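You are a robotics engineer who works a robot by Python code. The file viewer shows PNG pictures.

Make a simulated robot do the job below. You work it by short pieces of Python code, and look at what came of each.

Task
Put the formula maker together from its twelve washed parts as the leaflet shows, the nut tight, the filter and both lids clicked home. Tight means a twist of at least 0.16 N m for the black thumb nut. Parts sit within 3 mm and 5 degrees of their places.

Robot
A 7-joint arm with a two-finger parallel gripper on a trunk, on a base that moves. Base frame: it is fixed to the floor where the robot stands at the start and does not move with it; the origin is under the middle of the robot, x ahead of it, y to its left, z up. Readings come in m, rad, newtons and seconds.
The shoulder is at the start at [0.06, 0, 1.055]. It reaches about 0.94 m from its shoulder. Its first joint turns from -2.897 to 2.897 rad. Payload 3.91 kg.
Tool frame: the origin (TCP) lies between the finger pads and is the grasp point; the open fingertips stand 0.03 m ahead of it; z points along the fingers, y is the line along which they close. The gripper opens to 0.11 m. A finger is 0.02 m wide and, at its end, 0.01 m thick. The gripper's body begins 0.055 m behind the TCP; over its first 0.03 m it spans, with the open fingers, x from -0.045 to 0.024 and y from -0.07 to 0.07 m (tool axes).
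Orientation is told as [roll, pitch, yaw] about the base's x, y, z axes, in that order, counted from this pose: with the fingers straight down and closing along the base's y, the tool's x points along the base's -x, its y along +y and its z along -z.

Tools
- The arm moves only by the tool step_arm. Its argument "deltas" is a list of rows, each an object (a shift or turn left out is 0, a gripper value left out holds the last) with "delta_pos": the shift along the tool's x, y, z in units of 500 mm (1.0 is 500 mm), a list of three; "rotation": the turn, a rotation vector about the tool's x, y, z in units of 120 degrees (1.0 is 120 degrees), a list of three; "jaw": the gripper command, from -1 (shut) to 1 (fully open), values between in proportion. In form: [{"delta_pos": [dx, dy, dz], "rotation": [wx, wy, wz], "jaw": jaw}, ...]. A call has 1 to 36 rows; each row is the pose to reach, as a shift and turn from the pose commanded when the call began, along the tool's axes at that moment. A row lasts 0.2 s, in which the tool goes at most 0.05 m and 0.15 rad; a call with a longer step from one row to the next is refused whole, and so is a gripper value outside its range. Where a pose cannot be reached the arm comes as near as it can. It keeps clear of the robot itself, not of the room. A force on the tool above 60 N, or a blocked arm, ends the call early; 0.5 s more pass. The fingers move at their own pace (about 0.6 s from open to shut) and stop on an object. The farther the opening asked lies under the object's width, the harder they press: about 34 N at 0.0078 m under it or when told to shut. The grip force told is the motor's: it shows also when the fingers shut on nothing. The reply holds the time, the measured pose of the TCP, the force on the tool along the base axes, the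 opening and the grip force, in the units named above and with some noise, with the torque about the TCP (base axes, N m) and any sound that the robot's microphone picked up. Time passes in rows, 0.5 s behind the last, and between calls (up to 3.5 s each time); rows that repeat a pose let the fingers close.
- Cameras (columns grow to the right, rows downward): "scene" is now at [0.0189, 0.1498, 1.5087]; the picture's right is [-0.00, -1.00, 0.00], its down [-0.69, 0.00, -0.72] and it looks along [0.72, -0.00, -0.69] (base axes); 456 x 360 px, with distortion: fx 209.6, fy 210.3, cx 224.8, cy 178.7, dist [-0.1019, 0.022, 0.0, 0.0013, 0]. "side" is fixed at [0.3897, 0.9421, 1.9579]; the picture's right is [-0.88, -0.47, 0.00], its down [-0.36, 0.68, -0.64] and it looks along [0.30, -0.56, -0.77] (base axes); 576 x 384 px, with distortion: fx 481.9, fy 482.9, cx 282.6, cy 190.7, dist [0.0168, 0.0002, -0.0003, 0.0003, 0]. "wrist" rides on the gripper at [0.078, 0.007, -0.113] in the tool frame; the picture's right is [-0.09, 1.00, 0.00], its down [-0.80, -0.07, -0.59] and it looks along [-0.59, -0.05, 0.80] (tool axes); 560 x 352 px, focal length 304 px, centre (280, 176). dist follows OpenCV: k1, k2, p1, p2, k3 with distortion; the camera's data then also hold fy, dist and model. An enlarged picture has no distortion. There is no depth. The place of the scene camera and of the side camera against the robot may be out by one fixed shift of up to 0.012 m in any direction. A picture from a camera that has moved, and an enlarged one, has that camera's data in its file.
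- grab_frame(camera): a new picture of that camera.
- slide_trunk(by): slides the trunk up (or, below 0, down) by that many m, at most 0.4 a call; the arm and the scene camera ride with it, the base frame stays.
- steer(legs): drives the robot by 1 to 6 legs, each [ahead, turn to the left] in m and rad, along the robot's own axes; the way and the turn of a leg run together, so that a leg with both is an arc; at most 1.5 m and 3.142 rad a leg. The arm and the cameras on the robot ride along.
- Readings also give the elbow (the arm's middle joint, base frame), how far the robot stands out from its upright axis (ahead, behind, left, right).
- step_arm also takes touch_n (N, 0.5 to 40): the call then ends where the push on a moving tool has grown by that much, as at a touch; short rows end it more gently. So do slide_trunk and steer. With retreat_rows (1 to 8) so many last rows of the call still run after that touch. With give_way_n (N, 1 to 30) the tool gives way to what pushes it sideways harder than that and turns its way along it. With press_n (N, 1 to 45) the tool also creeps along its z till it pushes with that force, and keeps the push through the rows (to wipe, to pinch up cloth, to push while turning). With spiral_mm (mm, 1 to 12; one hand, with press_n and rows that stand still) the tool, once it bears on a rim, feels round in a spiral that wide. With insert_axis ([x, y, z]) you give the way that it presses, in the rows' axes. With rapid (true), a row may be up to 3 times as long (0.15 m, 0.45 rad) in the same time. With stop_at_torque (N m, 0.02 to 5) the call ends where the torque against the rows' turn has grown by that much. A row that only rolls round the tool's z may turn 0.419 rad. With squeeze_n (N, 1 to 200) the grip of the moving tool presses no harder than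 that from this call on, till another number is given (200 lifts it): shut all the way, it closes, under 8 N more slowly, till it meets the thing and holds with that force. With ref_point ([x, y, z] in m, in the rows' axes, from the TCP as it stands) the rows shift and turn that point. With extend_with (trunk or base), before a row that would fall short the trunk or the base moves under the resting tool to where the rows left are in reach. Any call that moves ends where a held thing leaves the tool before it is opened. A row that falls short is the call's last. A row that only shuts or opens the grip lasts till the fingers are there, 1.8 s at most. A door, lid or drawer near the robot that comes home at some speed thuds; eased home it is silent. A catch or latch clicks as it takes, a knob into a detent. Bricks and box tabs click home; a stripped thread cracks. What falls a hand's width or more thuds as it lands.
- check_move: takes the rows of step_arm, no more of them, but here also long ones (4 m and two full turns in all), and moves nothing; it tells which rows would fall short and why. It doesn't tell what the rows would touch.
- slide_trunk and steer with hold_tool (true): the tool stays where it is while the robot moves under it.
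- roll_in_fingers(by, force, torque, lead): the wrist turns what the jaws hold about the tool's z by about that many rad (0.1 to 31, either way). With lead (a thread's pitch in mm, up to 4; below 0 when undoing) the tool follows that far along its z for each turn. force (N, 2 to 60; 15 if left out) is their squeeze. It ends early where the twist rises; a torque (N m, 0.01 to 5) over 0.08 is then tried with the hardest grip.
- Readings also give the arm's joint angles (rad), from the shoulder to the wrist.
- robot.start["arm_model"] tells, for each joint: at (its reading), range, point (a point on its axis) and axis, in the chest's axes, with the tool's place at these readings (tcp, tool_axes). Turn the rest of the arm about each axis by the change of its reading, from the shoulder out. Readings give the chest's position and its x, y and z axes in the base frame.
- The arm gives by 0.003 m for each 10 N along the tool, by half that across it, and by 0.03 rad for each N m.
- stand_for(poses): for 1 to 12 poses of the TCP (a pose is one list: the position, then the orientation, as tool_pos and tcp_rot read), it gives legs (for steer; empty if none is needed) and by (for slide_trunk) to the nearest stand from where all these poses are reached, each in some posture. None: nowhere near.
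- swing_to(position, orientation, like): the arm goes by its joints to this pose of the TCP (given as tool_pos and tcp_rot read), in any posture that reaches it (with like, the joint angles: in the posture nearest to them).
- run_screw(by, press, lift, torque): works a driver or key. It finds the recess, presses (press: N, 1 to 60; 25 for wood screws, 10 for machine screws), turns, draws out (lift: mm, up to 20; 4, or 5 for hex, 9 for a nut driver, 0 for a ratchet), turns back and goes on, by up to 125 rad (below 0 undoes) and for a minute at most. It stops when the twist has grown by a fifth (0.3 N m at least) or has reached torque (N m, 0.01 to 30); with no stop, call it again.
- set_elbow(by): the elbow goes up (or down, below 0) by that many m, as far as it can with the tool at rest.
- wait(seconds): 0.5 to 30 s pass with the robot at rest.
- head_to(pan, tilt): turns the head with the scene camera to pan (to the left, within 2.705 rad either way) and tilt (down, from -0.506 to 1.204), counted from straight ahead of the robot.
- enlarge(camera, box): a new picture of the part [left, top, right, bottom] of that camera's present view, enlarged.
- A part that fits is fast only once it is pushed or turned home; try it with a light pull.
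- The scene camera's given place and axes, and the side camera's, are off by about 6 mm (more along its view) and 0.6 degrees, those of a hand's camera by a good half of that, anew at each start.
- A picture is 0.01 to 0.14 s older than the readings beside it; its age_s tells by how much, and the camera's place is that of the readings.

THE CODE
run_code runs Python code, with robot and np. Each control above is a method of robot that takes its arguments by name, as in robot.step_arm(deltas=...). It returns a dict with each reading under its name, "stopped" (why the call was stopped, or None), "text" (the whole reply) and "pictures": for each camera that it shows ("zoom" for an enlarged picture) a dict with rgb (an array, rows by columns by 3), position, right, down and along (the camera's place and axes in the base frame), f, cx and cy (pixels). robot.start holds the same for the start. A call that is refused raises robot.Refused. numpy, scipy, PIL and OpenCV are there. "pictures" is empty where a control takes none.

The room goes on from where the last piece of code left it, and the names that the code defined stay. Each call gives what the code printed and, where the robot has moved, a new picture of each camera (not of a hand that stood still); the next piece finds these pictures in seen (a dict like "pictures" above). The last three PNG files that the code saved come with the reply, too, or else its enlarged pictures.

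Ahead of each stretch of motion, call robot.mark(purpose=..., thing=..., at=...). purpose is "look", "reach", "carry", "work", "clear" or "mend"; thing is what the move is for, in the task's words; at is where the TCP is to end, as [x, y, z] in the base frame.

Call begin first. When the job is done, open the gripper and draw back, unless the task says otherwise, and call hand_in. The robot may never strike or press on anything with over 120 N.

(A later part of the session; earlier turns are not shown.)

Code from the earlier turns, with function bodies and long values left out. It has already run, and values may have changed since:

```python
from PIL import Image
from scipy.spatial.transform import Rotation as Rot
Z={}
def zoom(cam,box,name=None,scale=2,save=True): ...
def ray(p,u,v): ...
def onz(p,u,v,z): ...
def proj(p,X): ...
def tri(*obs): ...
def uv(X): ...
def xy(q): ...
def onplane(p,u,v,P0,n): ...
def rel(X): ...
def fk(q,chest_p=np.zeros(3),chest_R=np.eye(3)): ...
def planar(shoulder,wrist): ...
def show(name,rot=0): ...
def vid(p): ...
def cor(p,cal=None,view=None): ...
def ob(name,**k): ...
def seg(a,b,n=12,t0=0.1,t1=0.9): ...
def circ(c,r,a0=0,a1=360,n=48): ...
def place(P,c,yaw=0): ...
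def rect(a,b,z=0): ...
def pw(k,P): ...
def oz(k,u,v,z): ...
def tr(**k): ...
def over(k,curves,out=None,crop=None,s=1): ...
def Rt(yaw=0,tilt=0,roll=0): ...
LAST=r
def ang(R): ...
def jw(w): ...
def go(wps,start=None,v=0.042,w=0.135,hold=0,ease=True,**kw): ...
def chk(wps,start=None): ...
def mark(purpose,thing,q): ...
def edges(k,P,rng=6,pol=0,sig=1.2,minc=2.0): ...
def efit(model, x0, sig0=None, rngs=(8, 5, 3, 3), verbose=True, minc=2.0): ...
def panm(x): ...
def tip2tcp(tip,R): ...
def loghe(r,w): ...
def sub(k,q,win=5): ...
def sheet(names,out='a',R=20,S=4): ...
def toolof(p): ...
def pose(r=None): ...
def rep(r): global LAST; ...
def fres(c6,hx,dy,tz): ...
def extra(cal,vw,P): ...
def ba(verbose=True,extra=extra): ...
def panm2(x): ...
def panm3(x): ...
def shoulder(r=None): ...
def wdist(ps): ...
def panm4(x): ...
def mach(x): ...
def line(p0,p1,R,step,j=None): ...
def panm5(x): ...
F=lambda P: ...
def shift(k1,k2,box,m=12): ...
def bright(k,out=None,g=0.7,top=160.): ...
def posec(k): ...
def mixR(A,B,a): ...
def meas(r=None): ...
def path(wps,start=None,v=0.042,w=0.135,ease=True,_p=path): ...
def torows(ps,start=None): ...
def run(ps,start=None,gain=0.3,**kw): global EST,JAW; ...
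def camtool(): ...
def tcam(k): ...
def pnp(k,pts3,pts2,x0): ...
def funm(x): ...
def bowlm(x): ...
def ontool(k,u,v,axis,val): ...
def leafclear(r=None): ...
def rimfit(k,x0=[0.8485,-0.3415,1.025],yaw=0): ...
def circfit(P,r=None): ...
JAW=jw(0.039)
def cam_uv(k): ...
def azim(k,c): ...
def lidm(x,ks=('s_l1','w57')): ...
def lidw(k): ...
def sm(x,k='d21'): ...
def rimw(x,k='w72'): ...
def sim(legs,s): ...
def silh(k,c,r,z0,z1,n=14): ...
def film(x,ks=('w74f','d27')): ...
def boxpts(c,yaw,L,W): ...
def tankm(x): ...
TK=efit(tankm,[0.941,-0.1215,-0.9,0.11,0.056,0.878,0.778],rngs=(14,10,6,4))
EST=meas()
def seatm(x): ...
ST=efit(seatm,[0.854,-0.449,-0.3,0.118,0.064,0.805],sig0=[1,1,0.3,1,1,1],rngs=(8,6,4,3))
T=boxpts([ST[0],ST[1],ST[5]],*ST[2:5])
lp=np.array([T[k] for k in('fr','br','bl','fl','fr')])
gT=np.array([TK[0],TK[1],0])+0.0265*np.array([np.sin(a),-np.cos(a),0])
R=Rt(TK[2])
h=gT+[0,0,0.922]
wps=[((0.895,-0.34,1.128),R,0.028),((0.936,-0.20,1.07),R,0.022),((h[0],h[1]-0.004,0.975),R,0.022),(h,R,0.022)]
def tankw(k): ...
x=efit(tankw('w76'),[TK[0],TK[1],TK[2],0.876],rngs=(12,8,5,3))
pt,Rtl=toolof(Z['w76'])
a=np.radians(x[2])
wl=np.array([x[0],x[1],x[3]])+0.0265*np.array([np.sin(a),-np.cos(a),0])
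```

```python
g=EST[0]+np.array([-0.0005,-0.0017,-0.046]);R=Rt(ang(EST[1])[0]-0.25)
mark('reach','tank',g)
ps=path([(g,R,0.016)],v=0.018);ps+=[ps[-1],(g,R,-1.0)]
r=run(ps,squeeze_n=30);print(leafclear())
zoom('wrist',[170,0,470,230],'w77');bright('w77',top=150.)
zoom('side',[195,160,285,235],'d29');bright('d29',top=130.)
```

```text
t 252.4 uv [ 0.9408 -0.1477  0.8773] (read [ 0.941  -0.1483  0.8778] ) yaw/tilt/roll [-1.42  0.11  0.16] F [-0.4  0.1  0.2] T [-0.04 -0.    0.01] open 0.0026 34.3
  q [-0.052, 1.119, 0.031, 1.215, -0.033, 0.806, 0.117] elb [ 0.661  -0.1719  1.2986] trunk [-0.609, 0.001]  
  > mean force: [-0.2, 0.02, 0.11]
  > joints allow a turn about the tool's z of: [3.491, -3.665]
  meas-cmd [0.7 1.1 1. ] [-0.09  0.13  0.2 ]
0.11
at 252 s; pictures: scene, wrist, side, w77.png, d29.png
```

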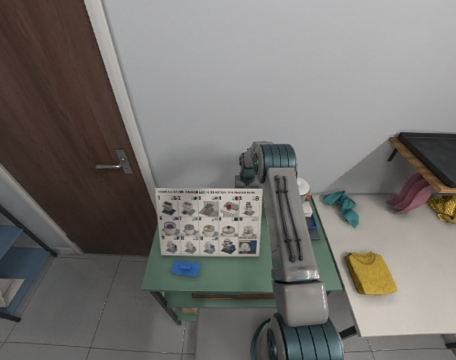

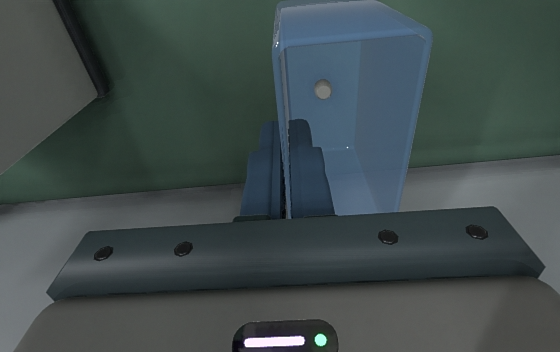

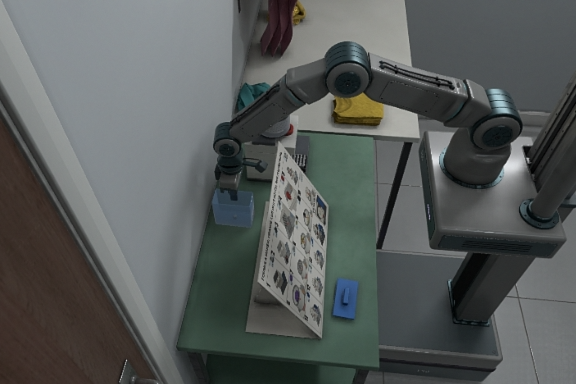

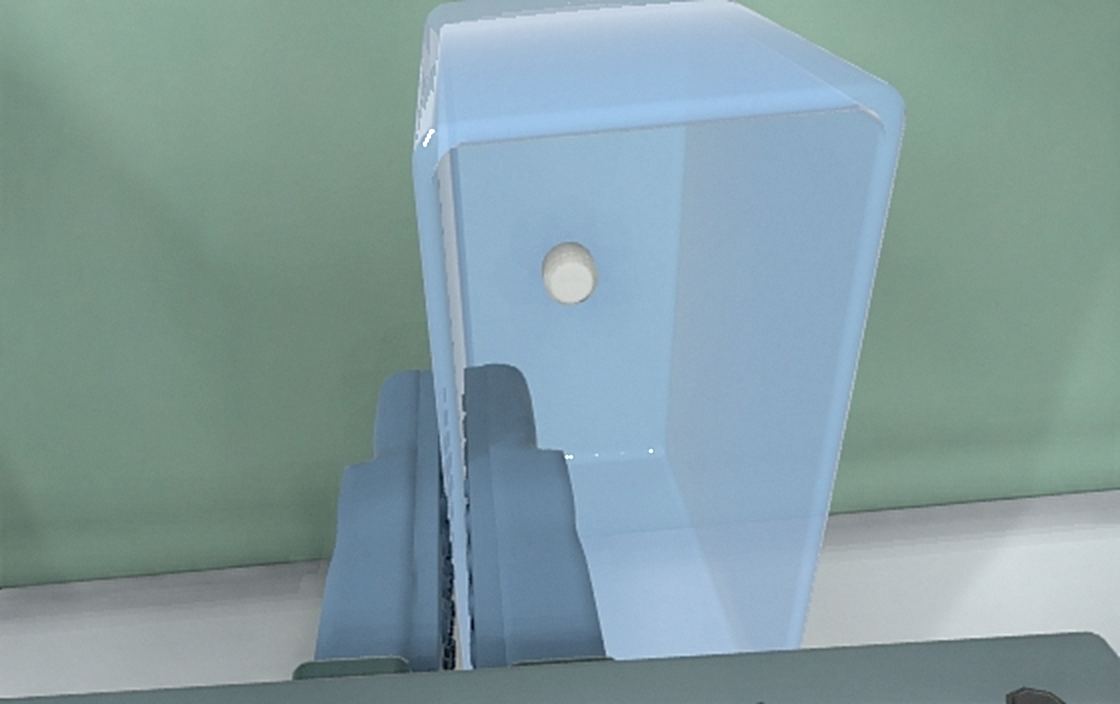

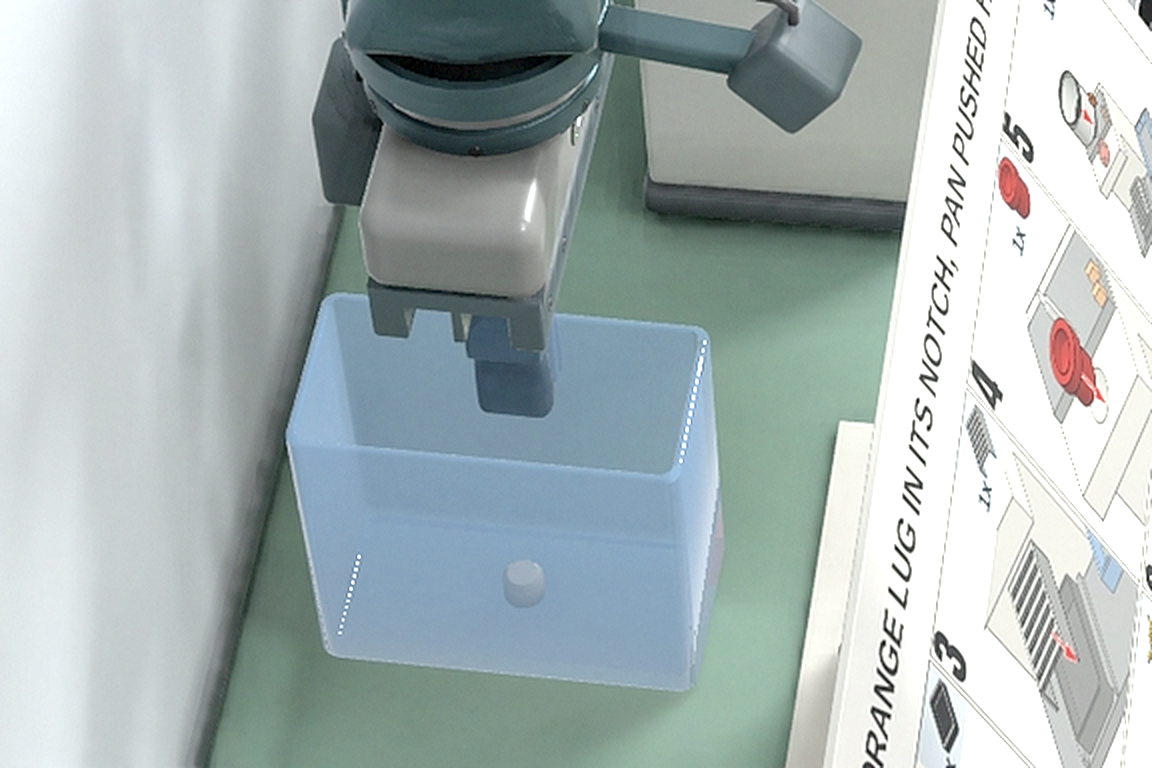

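```python
p0=EST[0];R1=EST[1];R=Rt(-0.4)
tg=np.array([0.8519,-0.4483-0.0265-0.0003,0.921])
mark('carry','tank',tg)
wps=[((p0[0]+0.001,p0[1],0.93),R1,0.0),((0.941,-0.16,1.05),R,0.0),((0.935,-0.22,1.15),R,0.0),((0.91,-0.33,1.182),R,0.0),((0.872,-0.445,1.168),R,0.0),((0.854,-0.488,1.105),R,0.0),((0.852,-0.484,1.01),R,0.0),((tg[0],tg[1]-0.001,0.945),R,0.0),(tg,R,0.0)]
ps=path(wps);ps+=[ps[-1]]
for p,_,j in ps: print(p,end=' ')
print(len(ps),wdist(ps).max(),robot.check_move(deltas=torows(ps))['text'])
r=run(ps)
zoom('wrist',[220,0,460,200],'w78');bright('w78',top=150.)
zoom('scene',[285,190,335,240],'c_m3');bright('c_m3',top=170.)
```

```text
[ 0.9409 -0.1488  0.8974] [ 0.9414 -0.1488  0.9384] [ 0.9413 -0.1509  0.9794] [ 0.9412 -0.1554  1.0202] [ 0.9409 -0.1624  1.0606] [ 0.9396 -0.1777  1.0986] [ 0.9373 -0.2005  1.1325] [ 0.933  -0.2327  1.1571] [ 0.9252 -0.2702  1.1718] [ 0.9155 -0.3091  1.1805] [ 0.9047 -0.3486  1.1816] [ 0.8924 -0.3876  1.1787] [ 0.8791 -0.426   1.1728] [ 0.8658 -0.4609  1.1575] [ 0.8565 -0.4834  1.1248] [ 0.8532 -0.4877  1.0846] [ 0.8523 -0.486   1.0436] [ 0.852  -0.4834  1.0026] [ 0.8519 -0.4778  0.9619] [ 0.8519 -0.4756  0.9347] [ 0.8519 -0.4751  0.921 ] [ 0.8519 -0.4751  0.921 ] 22 0.662 every row is in reach
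t 257.0 uv [ 0.8511 -0.4738  0.9187] (read [ 0.8519 -0.4739  0.919 ] ) yaw/tilt/roll [-0.36 -0.04  0.05] F [-1. -0.  0.] T [-0.04  0.01 -0.01] open 0.0026 34.2
  q [0.473, 0.99, -0.003, 1.353, 0.005, 0.801, -0.468] elb [ 0.6044 -0.3471  1.3398] trunk [-0.609, 0.001]  
  > joints allow a turn about the tool's z of: [4.014, -3.142]
  meas-cmd [-0.4  1.2 -2.1] [ 0.01 -0.08  0.07]
at 257 s; pictures: scene, wrist, side, w78.png, c_m3.png
```

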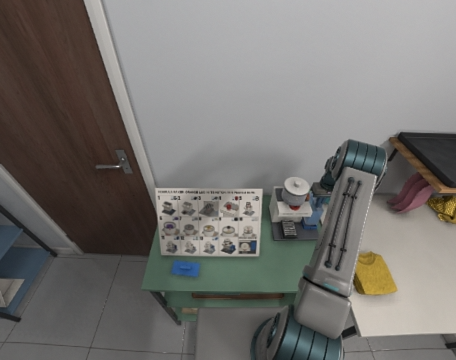

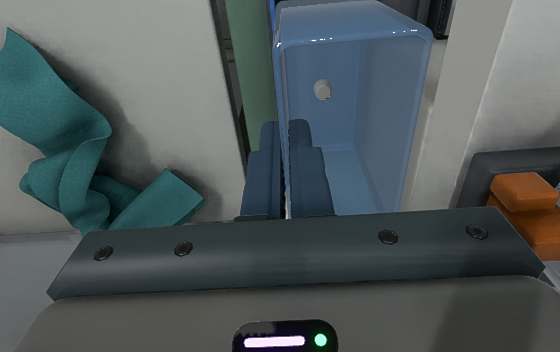

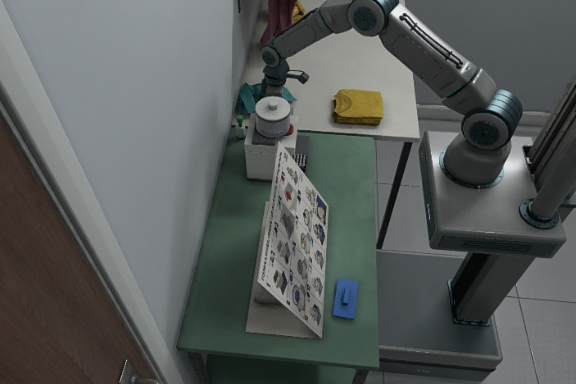

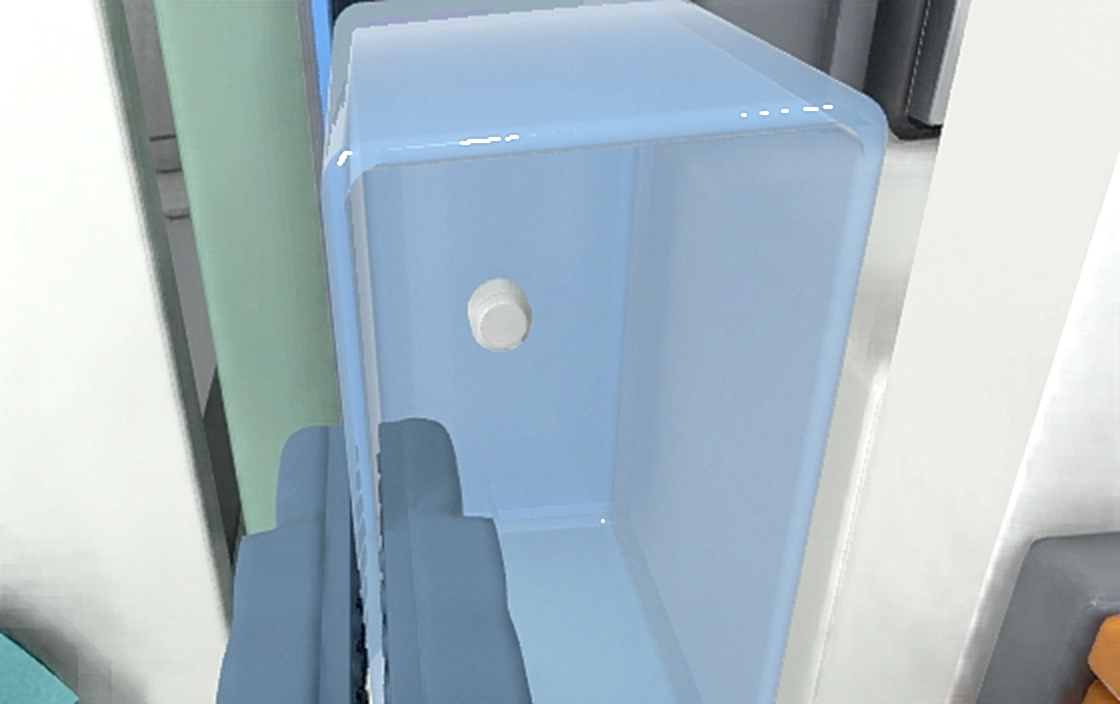

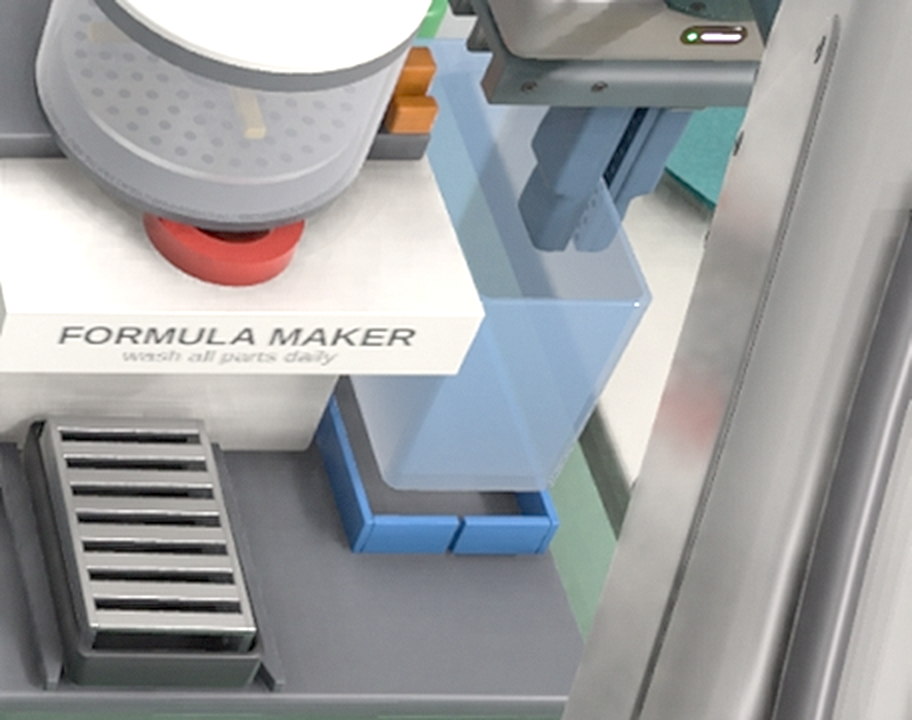

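```python
def tank3(x):
    Rr=Rot.from_euler('xyz',[x[3],x[4],x[5]],degrees=True).as_matrix();c=np.array(x[:3])
    return lambda P:np.asarray(P,float)@Rr.T+c     # origin: bottom centre
def tankf(k):
    def m(x):
        f=tank3(x);zt=0.0995
        return [(k,f(seg([-.055,-.028,zt],[.055,-.028,zt],16,0.05,0.3))),(k,f(seg([-.055,.028,zt-.0005],[.055,.028,zt-.0005],24,0.08,0.75))),(k,f(seg([-.052,-.025,zt],[-.052,.025,zt],14,0.15,0.85))),
                (k,f(seg([-.055,-.028,0.001],[-.055,.028,0.001],12,0.15,0.5))),(k,f(circ([0,0,0.003],0.006,110,250,14))),(k,f(seg([-.0541,.0271,0],[-.0541,.0271,zt],14,0.1,0.9)))]
    return m
x77=efit(tankf('w77'),[0.9408,-0.1212,0.777,0,0,-1.2],sig0=[1,1,0.0005,1,1,1],rngs=(8,5,3))
pt,Rtl=toolof(Z['w77']);TREL=(Rtl.T@(x77[:3]-pt),Rtl.T@Rot.from_euler('xyz',x77[3:],degrees=True).as_matrix())
pt,Rtl=toolof(Z['w78']);x0=np.r_[pt+Rtl@TREL[0],Rot.from_matrix(Rtl@TREL[1]).as_euler('xyz',degrees=True)];print('pred',x0)
x78=efit(tankf('w78'),x0,sig0=[1,1,0.0005,1,1,1],rngs=(8,5,3))
T=boxpts([ST[0],ST[1],ST[5]],*ST[2:5]);lp=np.array([T[k] for k in('fr','br','bl','fl','fr')]);I=boxpts([ST[0],ST[1],ST[5]],ST[2],0.112,0.058);li=np.array([I[k] for k in('fr','br','bl','fl','fr')])
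over('w78',[m[1] for m in tankf('w78')(x78)]+[lp,li])
f=tank3(x78);bt=f([[-.055,-.028,0],[.055,-.028,0],[.055,.028,0],[-.055,.028,0],[-.055,-.028,0]])
over('c_m3',[lp,bt,bt+[0,0,0.0995]],crop=(300,260,700,580),s=3)
zoom('wrist',[255,0,375,170],'w78b',save=False);im=Z['w78b']['rgb'].astype(float);from scipy.ndimage import gaussian_filter as gf
e=gf(im,(2,2,0))-gf(im,(25,25,0));Image.fromarray(np.clip(128+e*18,0,255).astype(np.uint8)).save('w78e.png')
```

```text
fit [ 0.9415 -0.1211  0.7784  0.2395 -0.4684 -1.6409] n 74 med 0.23 [('w77', 16, -0.1), ('w77', 24, -0.0), ('w77', 14, -0.1), ('w77', 0, None), ('w77', 14, 0.0), ('w77', 0, None)]
pred [ 0.8511 -0.4474  0.8198  0.1278 -0.3195 -0.5796]
fit [ 0.8515 -0.4475  0.8196  0.0673 -0.4144 -0.6119] n 72 med 0.26 [('w78', 16, 0.0), ('w78', 22, -0.0), ('w78', 14, 0.1), ('w78', 0, None), ('w78', 14, 0.0), ('w78', 0, None)]
at 257 s; pictures: w78.png, c_m3.png, w78e.png
```

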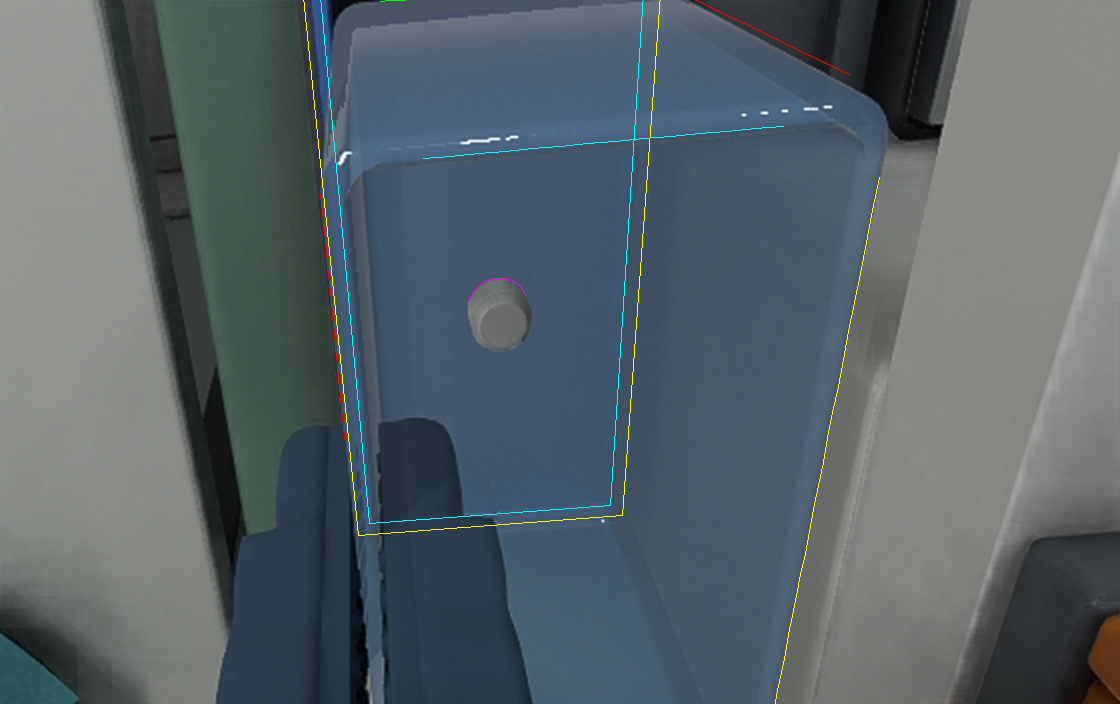

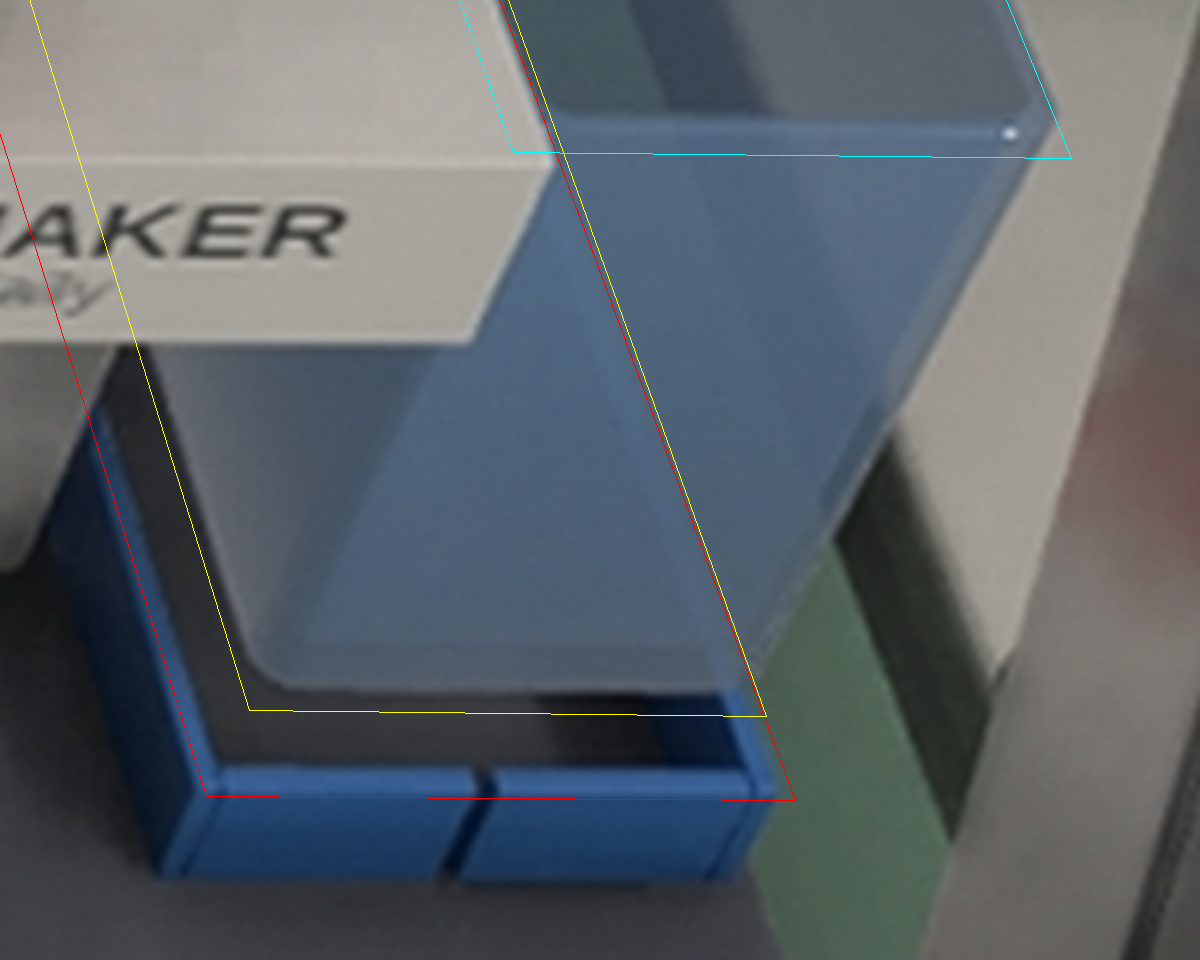

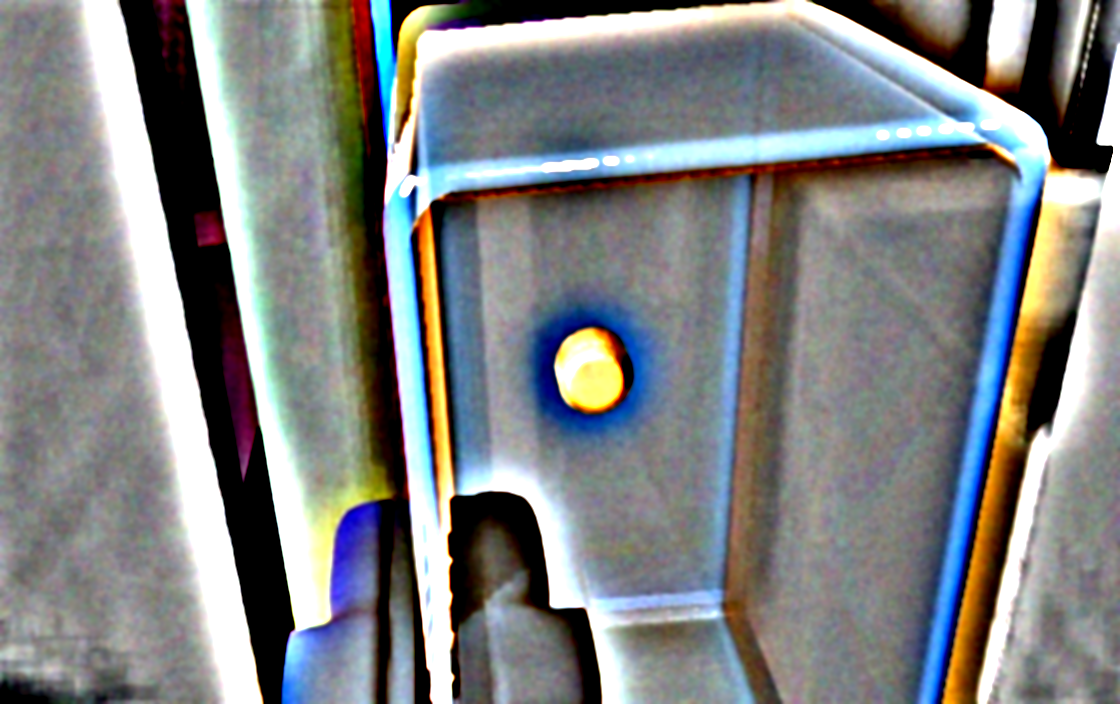

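```python
Z['w78e']=dict(Z['w78b']);e=gf(im,(1.5,1.5,0))-gf(im,(12,12,0));Z['w78e']['rgb']=np.clip(128+e*22,0,255).astype(np.uint8)
dv=np.array([0,0.001,0])
fl=f([[-.052,-.025,.003],[.052,-.025,.003],[.052,.025,.003],[-.052,.025,.003],[-.052,-.025,.003]])
over('w78e',[lp+dv,li+dv,fl],crop=(540,500,820,680),s=4)
over('w78e',[],crop=(540,500,820,680),s=4,out='w78e0')
for q in[(660,597),(660,611)]: print(oz('w78b',*q,ST[5]))
```

```text
[ 0.9075 -0.4324  0.8085]
[ 0.9109 -0.4323  0.8085]
at 257 s; pictures: w78e.png, w78e0.png
```

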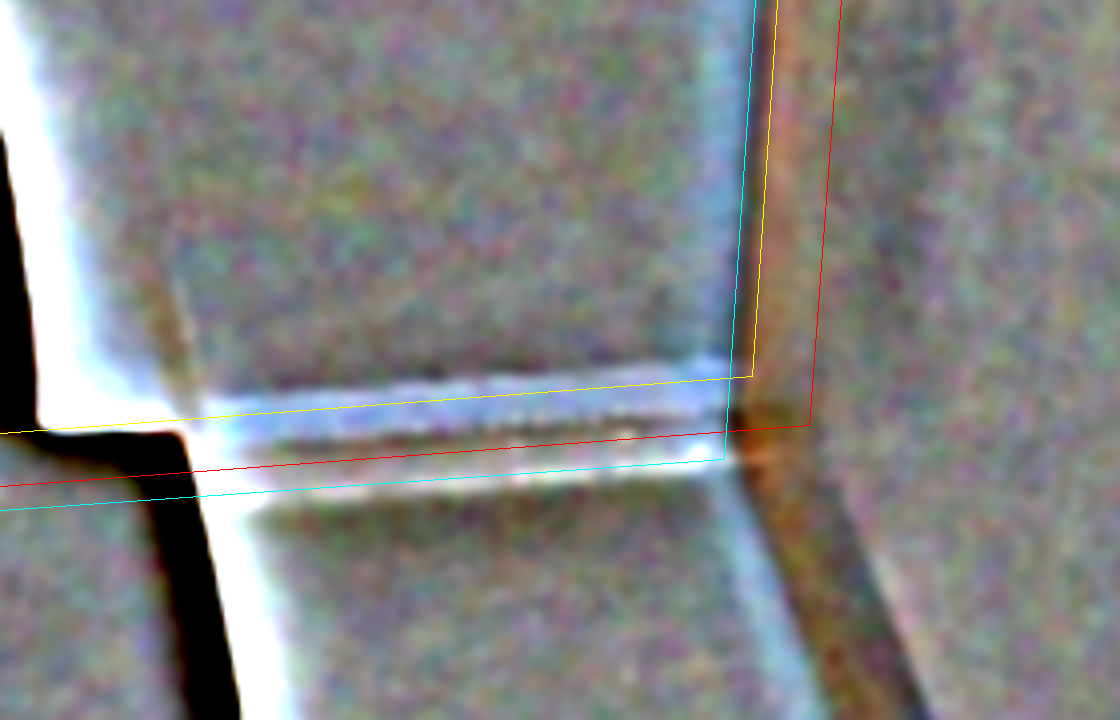

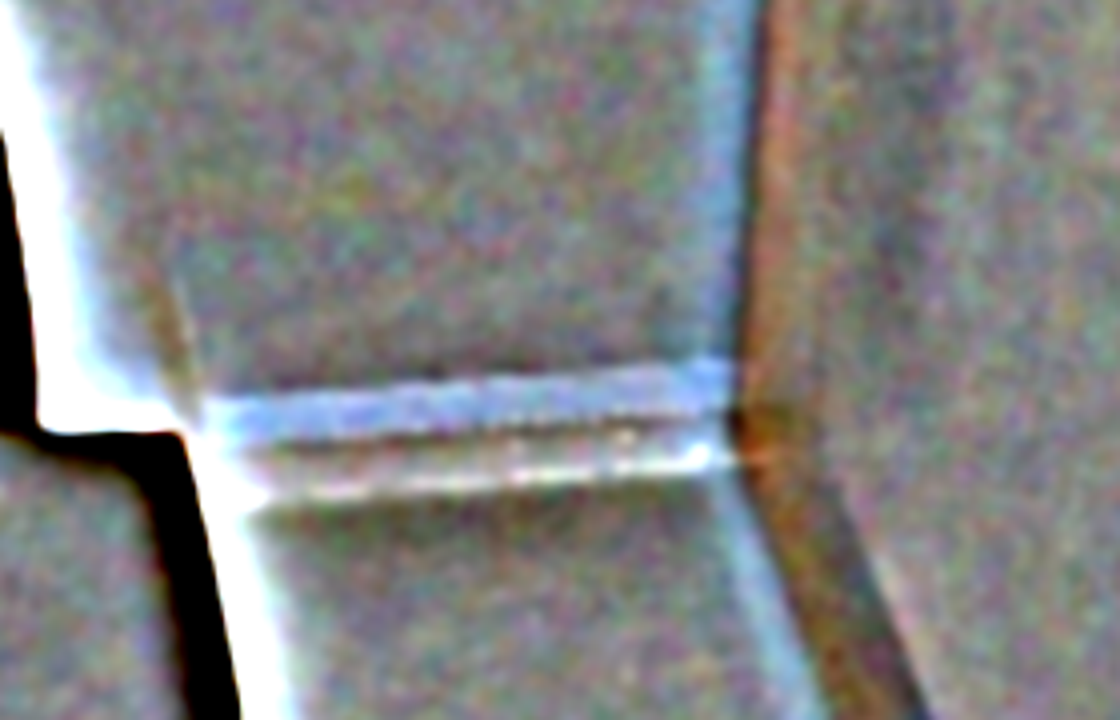

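```python
p0=EST[0];R=Rt(ang(EST[1])[0]+0.25,ang(EST[1])[1],ang(EST[1])[2]);a=p0+np.array([-0.0007,0.0001,-0.006]);b=a+[0,0,-0.0235]
mark('carry','tank',b+[0,0,0.003])
ps=line(p0,a,R,0.003)+line(a,b,R,0.0025)
r=run(ps,touch_n=4);print(p0-EST[0])
zoom('scene',[285,190,335,240],'c_m4');bright('c_m4',top=170.)
```

```text
t 259.2 uv [ 0.8512 -0.4749  0.9092] (read [ 0.8499 -0.4737  0.9101] ) yaw/tilt/roll [-0.49  0.01  0.04] F [-0.6 -0.3  0.7] T [-0.02 -0.05  0.01] open 0.0026 34.2
  q [0.476, 1.007, -0.002, 1.351, 0.005, 0.784, -0.469] elb [ 0.6074 -0.3513  1.3368] trunk [-0.61, 0.0] STOP: stopped in row 8: the force on the tool changed by as much as was asked; the commanded pose now lies on the row's line, as far along as the tool got
  > joints allow a turn about the tool's z of: [4.014, -3.142]
  > stopped in row 8: the force on the tool changed by as much as was asked; the commanded pose now lies on the row's line, as far along as the tool got
[ 0.0012 -0.0004  0.0107]
at 259 s; pictures: scene, wrist, side, c_m4.png
```

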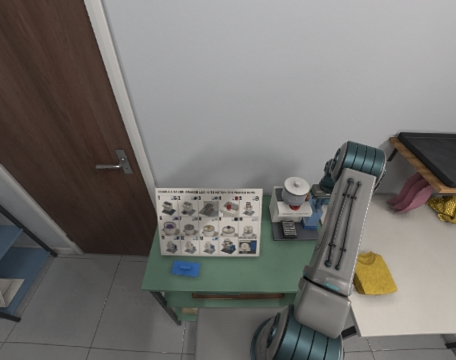

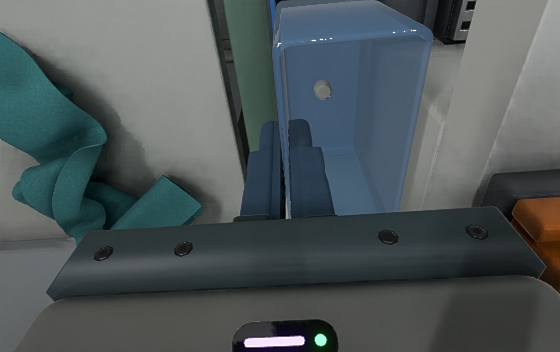

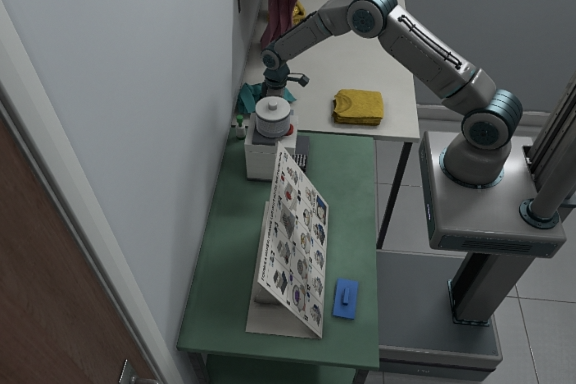

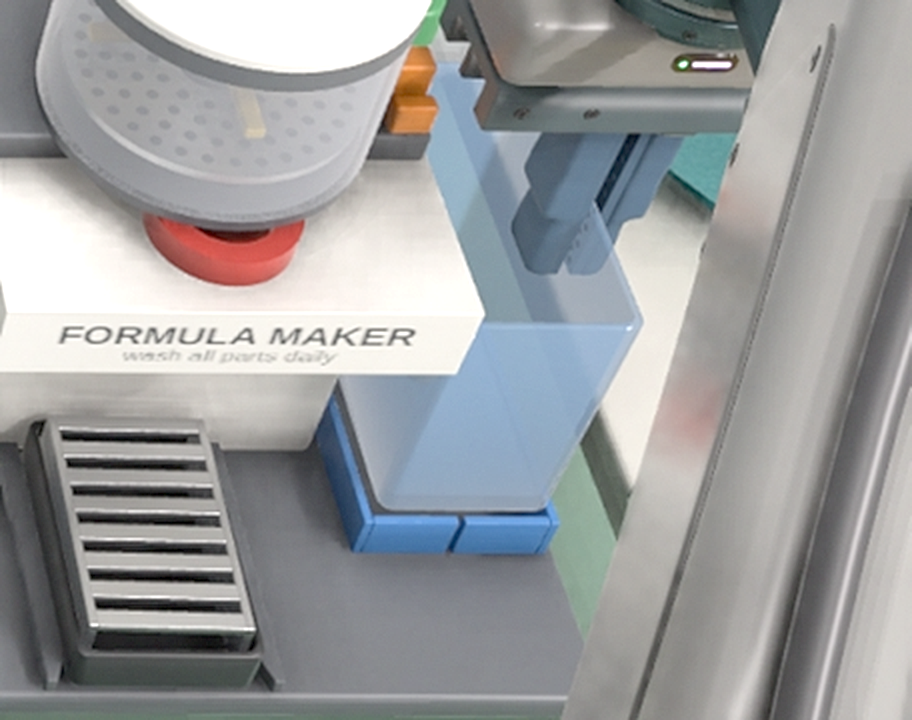

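```python
zoom('scene',[298,208,322,226],'c_m5');bright('c_m5',top=150.)
zoom('wrist',[255,0,375,170],'w79b',save=False);im=Z['w79b']['rgb'].astype(float)
zoom('wrist',[220,0,460,200],'w79',save=False)
pt,Rtl=toolof(Z['w79']);x0=np.r_[pt+Rtl@TREL[0],Rot.from_matrix(Rtl@TREL[1]).as_euler('xyz',degrees=True)];print('pred',x0)
x79=efit(tankf('w79'),x0,sig0=[1,1,0.0005,1,1,1],rngs=(8,5,3));f=tank3(x79)
fl=f([[-.052,-.025,.003],[.052,-.025,.003],[.052,.025,.003],[-.052,.025,.003],[-.052,-.025,.003]]);bt=f([[-.055,-.028,0],[.055,-.028,0],[.055,.028,0],[-.055,.028,0],[-.055,-.028,0]])
Z['w79e']=dict(Z['w79b']);e=gf(im,(1.5,1.5,0))-gf(im,(12,12,0));Z['w79e']['rgb']=np.clip(128+e*22,0,255).astype(np.uint8)
over('w79e',[bt,fl],crop=(540,500,820,680),s=4)
bright('w79b',top=140.);Z['w79c']=dict(Z['w79b']);Z['w79c']['rgb']=np.array(Image.open('w79b.png'));over('w79c',[bt,li],crop=(330,0,530,200),s=4,out='w79b')
```

```text
pred [ 0.8514 -0.4485  0.8102  0.121  -0.366  -0.7177]
fit [ 0.8518 -0.4484  0.81    0.14   -0.518  -0.785 ] n 72 med 0.28 [('w79', 16, 0.2), ('w79', 22, -0.0), ('w79', 14, 0.1), ('w79', 0, None), ('w79', 14, 0.0), ('w79', 0, None)]
at 259 s; pictures: c_m5.png, w79e.png, w79b.png
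```

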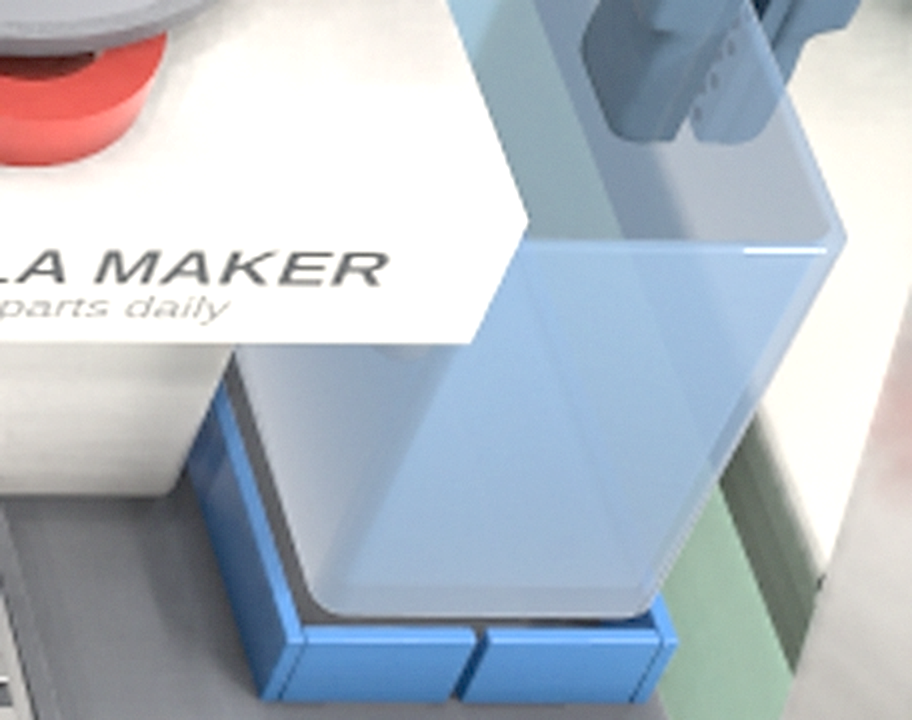

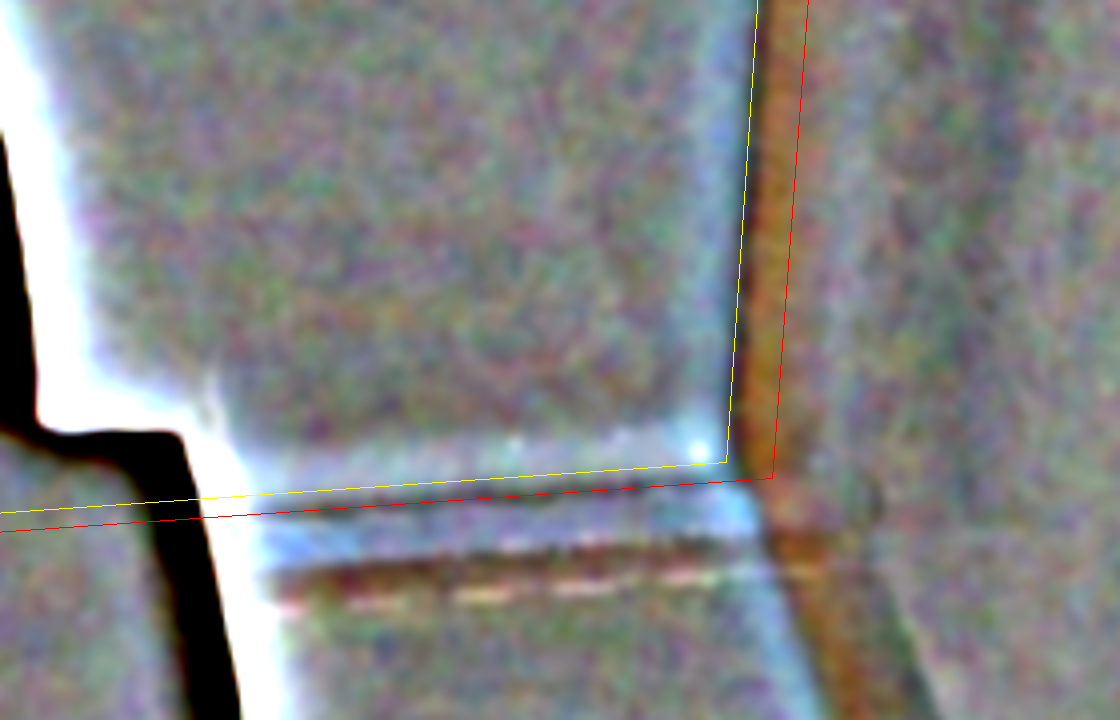

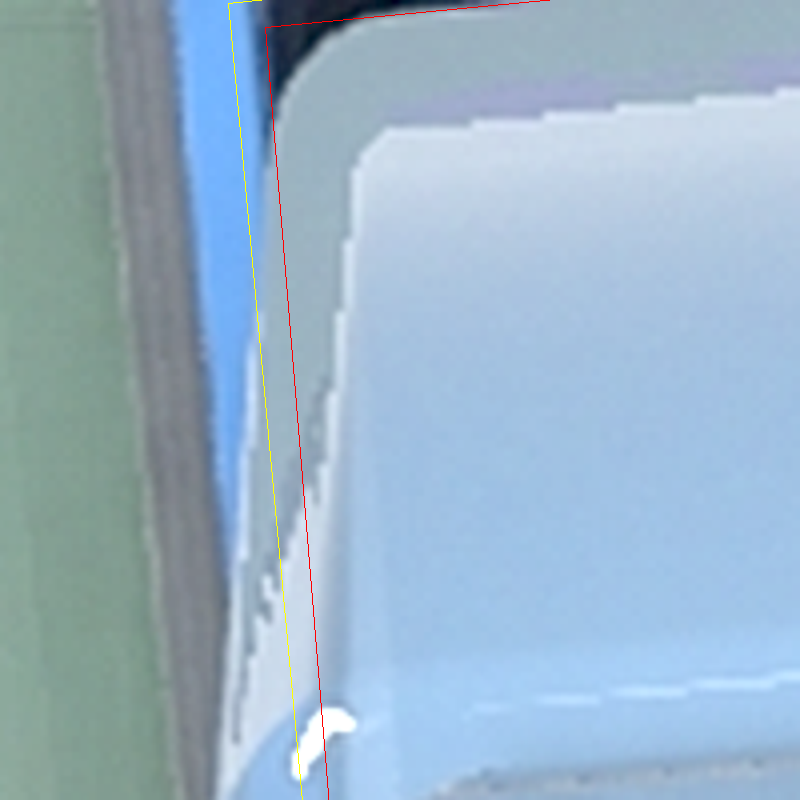

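```python
p0=EST[0];an=ang(EST[1]);R=Rt(an[0]+0.45,an[1],an[2]);a=p0+np.array([-0.0007,0.0009,0.0006]);b=a+[0,0,-0.020]
mark('carry','tank',b+[0,0,0.003])
ps=[(a,R,JAW)]+line(a,a+[0,0,-0.003],R,0.001)+line(a+[0,0,-0.003],b,R,0.0025)
r=run(ps,touch_n=4);print(p0-EST[0])
zoom('scene',[298,208,322,226],'c_m6');bright('c_m6',top=150.)
```

```text
t 260.7 uv [ 0.85   -0.4753  0.9089] (read [ 0.8498 -0.4753  0.9087] ) yaw/tilt/roll [0.06 0.16 0.07] F [0.5 1.3 0.6] T [-0.02 -0.05  0.02] open 0.0026 34.1
  q [0.478, 1.005, 0.0, 1.356, 0.002, 0.78, -0.478] elb [ 0.6041 -0.3496  1.3345] trunk [-0.61, 0.0] STOP: stopped in row 5: the force on the tool changed by as much as was asked; the commanded pose now lies on the row's line, as far along as the tool got
  > joints allow a turn about the tool's z of: [4.014, -3.142]
  > stopped in row 5: the force on the tool changed by as much as was asked; the commanded pose now lies on the row's line, as far along as the tool got
[0.0007 0.001  0.0008]
at 261 s; pictures: scene, wrist, side, c_m6.png
```

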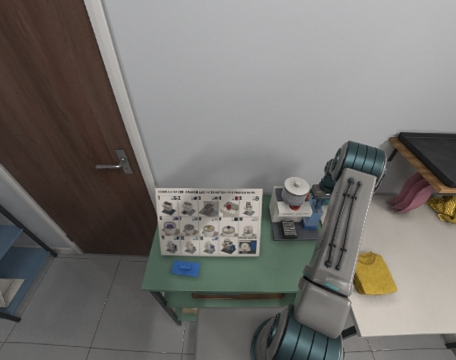

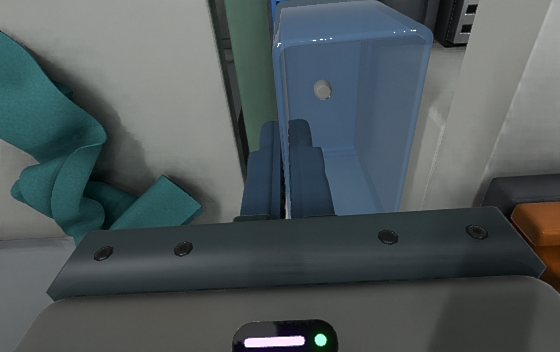

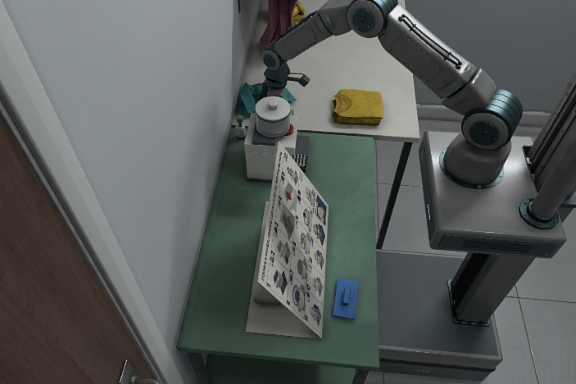

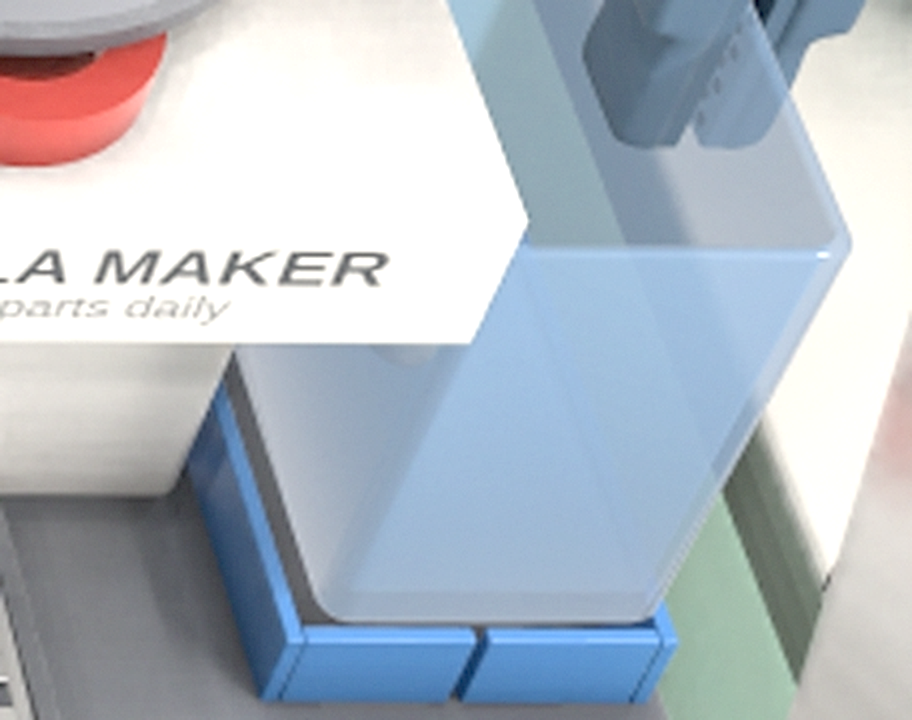

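```python
def tankcheck(n):
    kb,k,ke,kc=n+'b',n,n+'e',n+'c'
    zoom('wrist',[255,0,375,170],kb,save=False);im=Z[kb]['rgb'].astype(float)
    zoom('wrist',[220,0,460,200],k,save=False)
    pt,Rtl=toolof(Z[k]);x0=np.r_[pt+Rtl@TREL[0],Rot.from_matrix(Rtl@TREL[1]).as_euler('xyz',degrees=True)]
    x=efit(tankf(k),x0,sig0=[1,1,0.0005,1,1,1],rngs=(8,5,3));f=tank3(x)
    fl=f([[-.052,-.025,.003],[.052,-.025,.003],[.052,.025,.003],[-.052,.025,.003],[-.052,-.025,.003]]);bt=f([[-.055,-.028,0],[.055,-.028,0],[.055,.028,0],[-.055,.028,0],[-.055,-.028,0]])
    Z[ke]=dict(Z[kb]);e=gf(im,(1.5,1.5,0))-gf(im,(12,12,0));Z[ke]['rgb']=np.clip(128+e*22,0,255).astype(np.uint8)
    over(ke,[bt,fl],crop=(540,500,820,680),s=4)
    bright(kb,top=140.);Z[kc]=dict(Z[kb]);Z[kc]['rgb']=np.array(Image.open(kb+'.png'));over(kc,[bt],crop=(330,0,530,200),s=4,out=kb)
    return x
x80=tankcheck('w80')
for rr in (LAST,): print(rr['text'])
```

```text
fit [ 0.8507 -0.4488  0.8098  0.1723 -0.6815 -0.2176] n 72 med 0.36 [('w80', 16, 0.3), ('w80', 22, -0.0), ('w80', 14, 0.1), ('w80', 0, None), ('w80', 14, 0.1), ('w80', 0, None)]
t: 260.7
tool_pos: [0.9664, -0.119, 0.9087]
tcp_rot: [0.001, -0.001, 0.386]
ft_force: [0.0, 1.4, 0.6]
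ft_torque: [0.0, -0.05, 0.02]
opening: 0.0026
grasp_force: 34.1
joint angles: [0.478, 1.005, 0.0, 1.356, 0.002, 0.78, -0.478]
elbow: [0.6914, -0.0954, 1.3345]
joints allow a turn about the tool's z of: [4.014, -3.142]
trunk travel left (down, up): [-0.61, 0.0]
robot x, y, heading: [0.301, -0.0845, 0.391]
stands out: [0.664, 0.258, 0.258, 0.338]
chest position: [0.2985, -0.0874, 1.1636]
chest axes: [[0.9253, 0.3792, 0.0], [-0.3792, 0.9253, 0.0], [0.0, 0.0, 1.0]]
head pan, tilt: [-0.003, 0.761]
stopped in row 5: the force on the tool changed by as much as was asked; the commanded pose now lies on the row's line, as far along as the tool got
at 261 s; pictures: w80e.png, w80b.png
```

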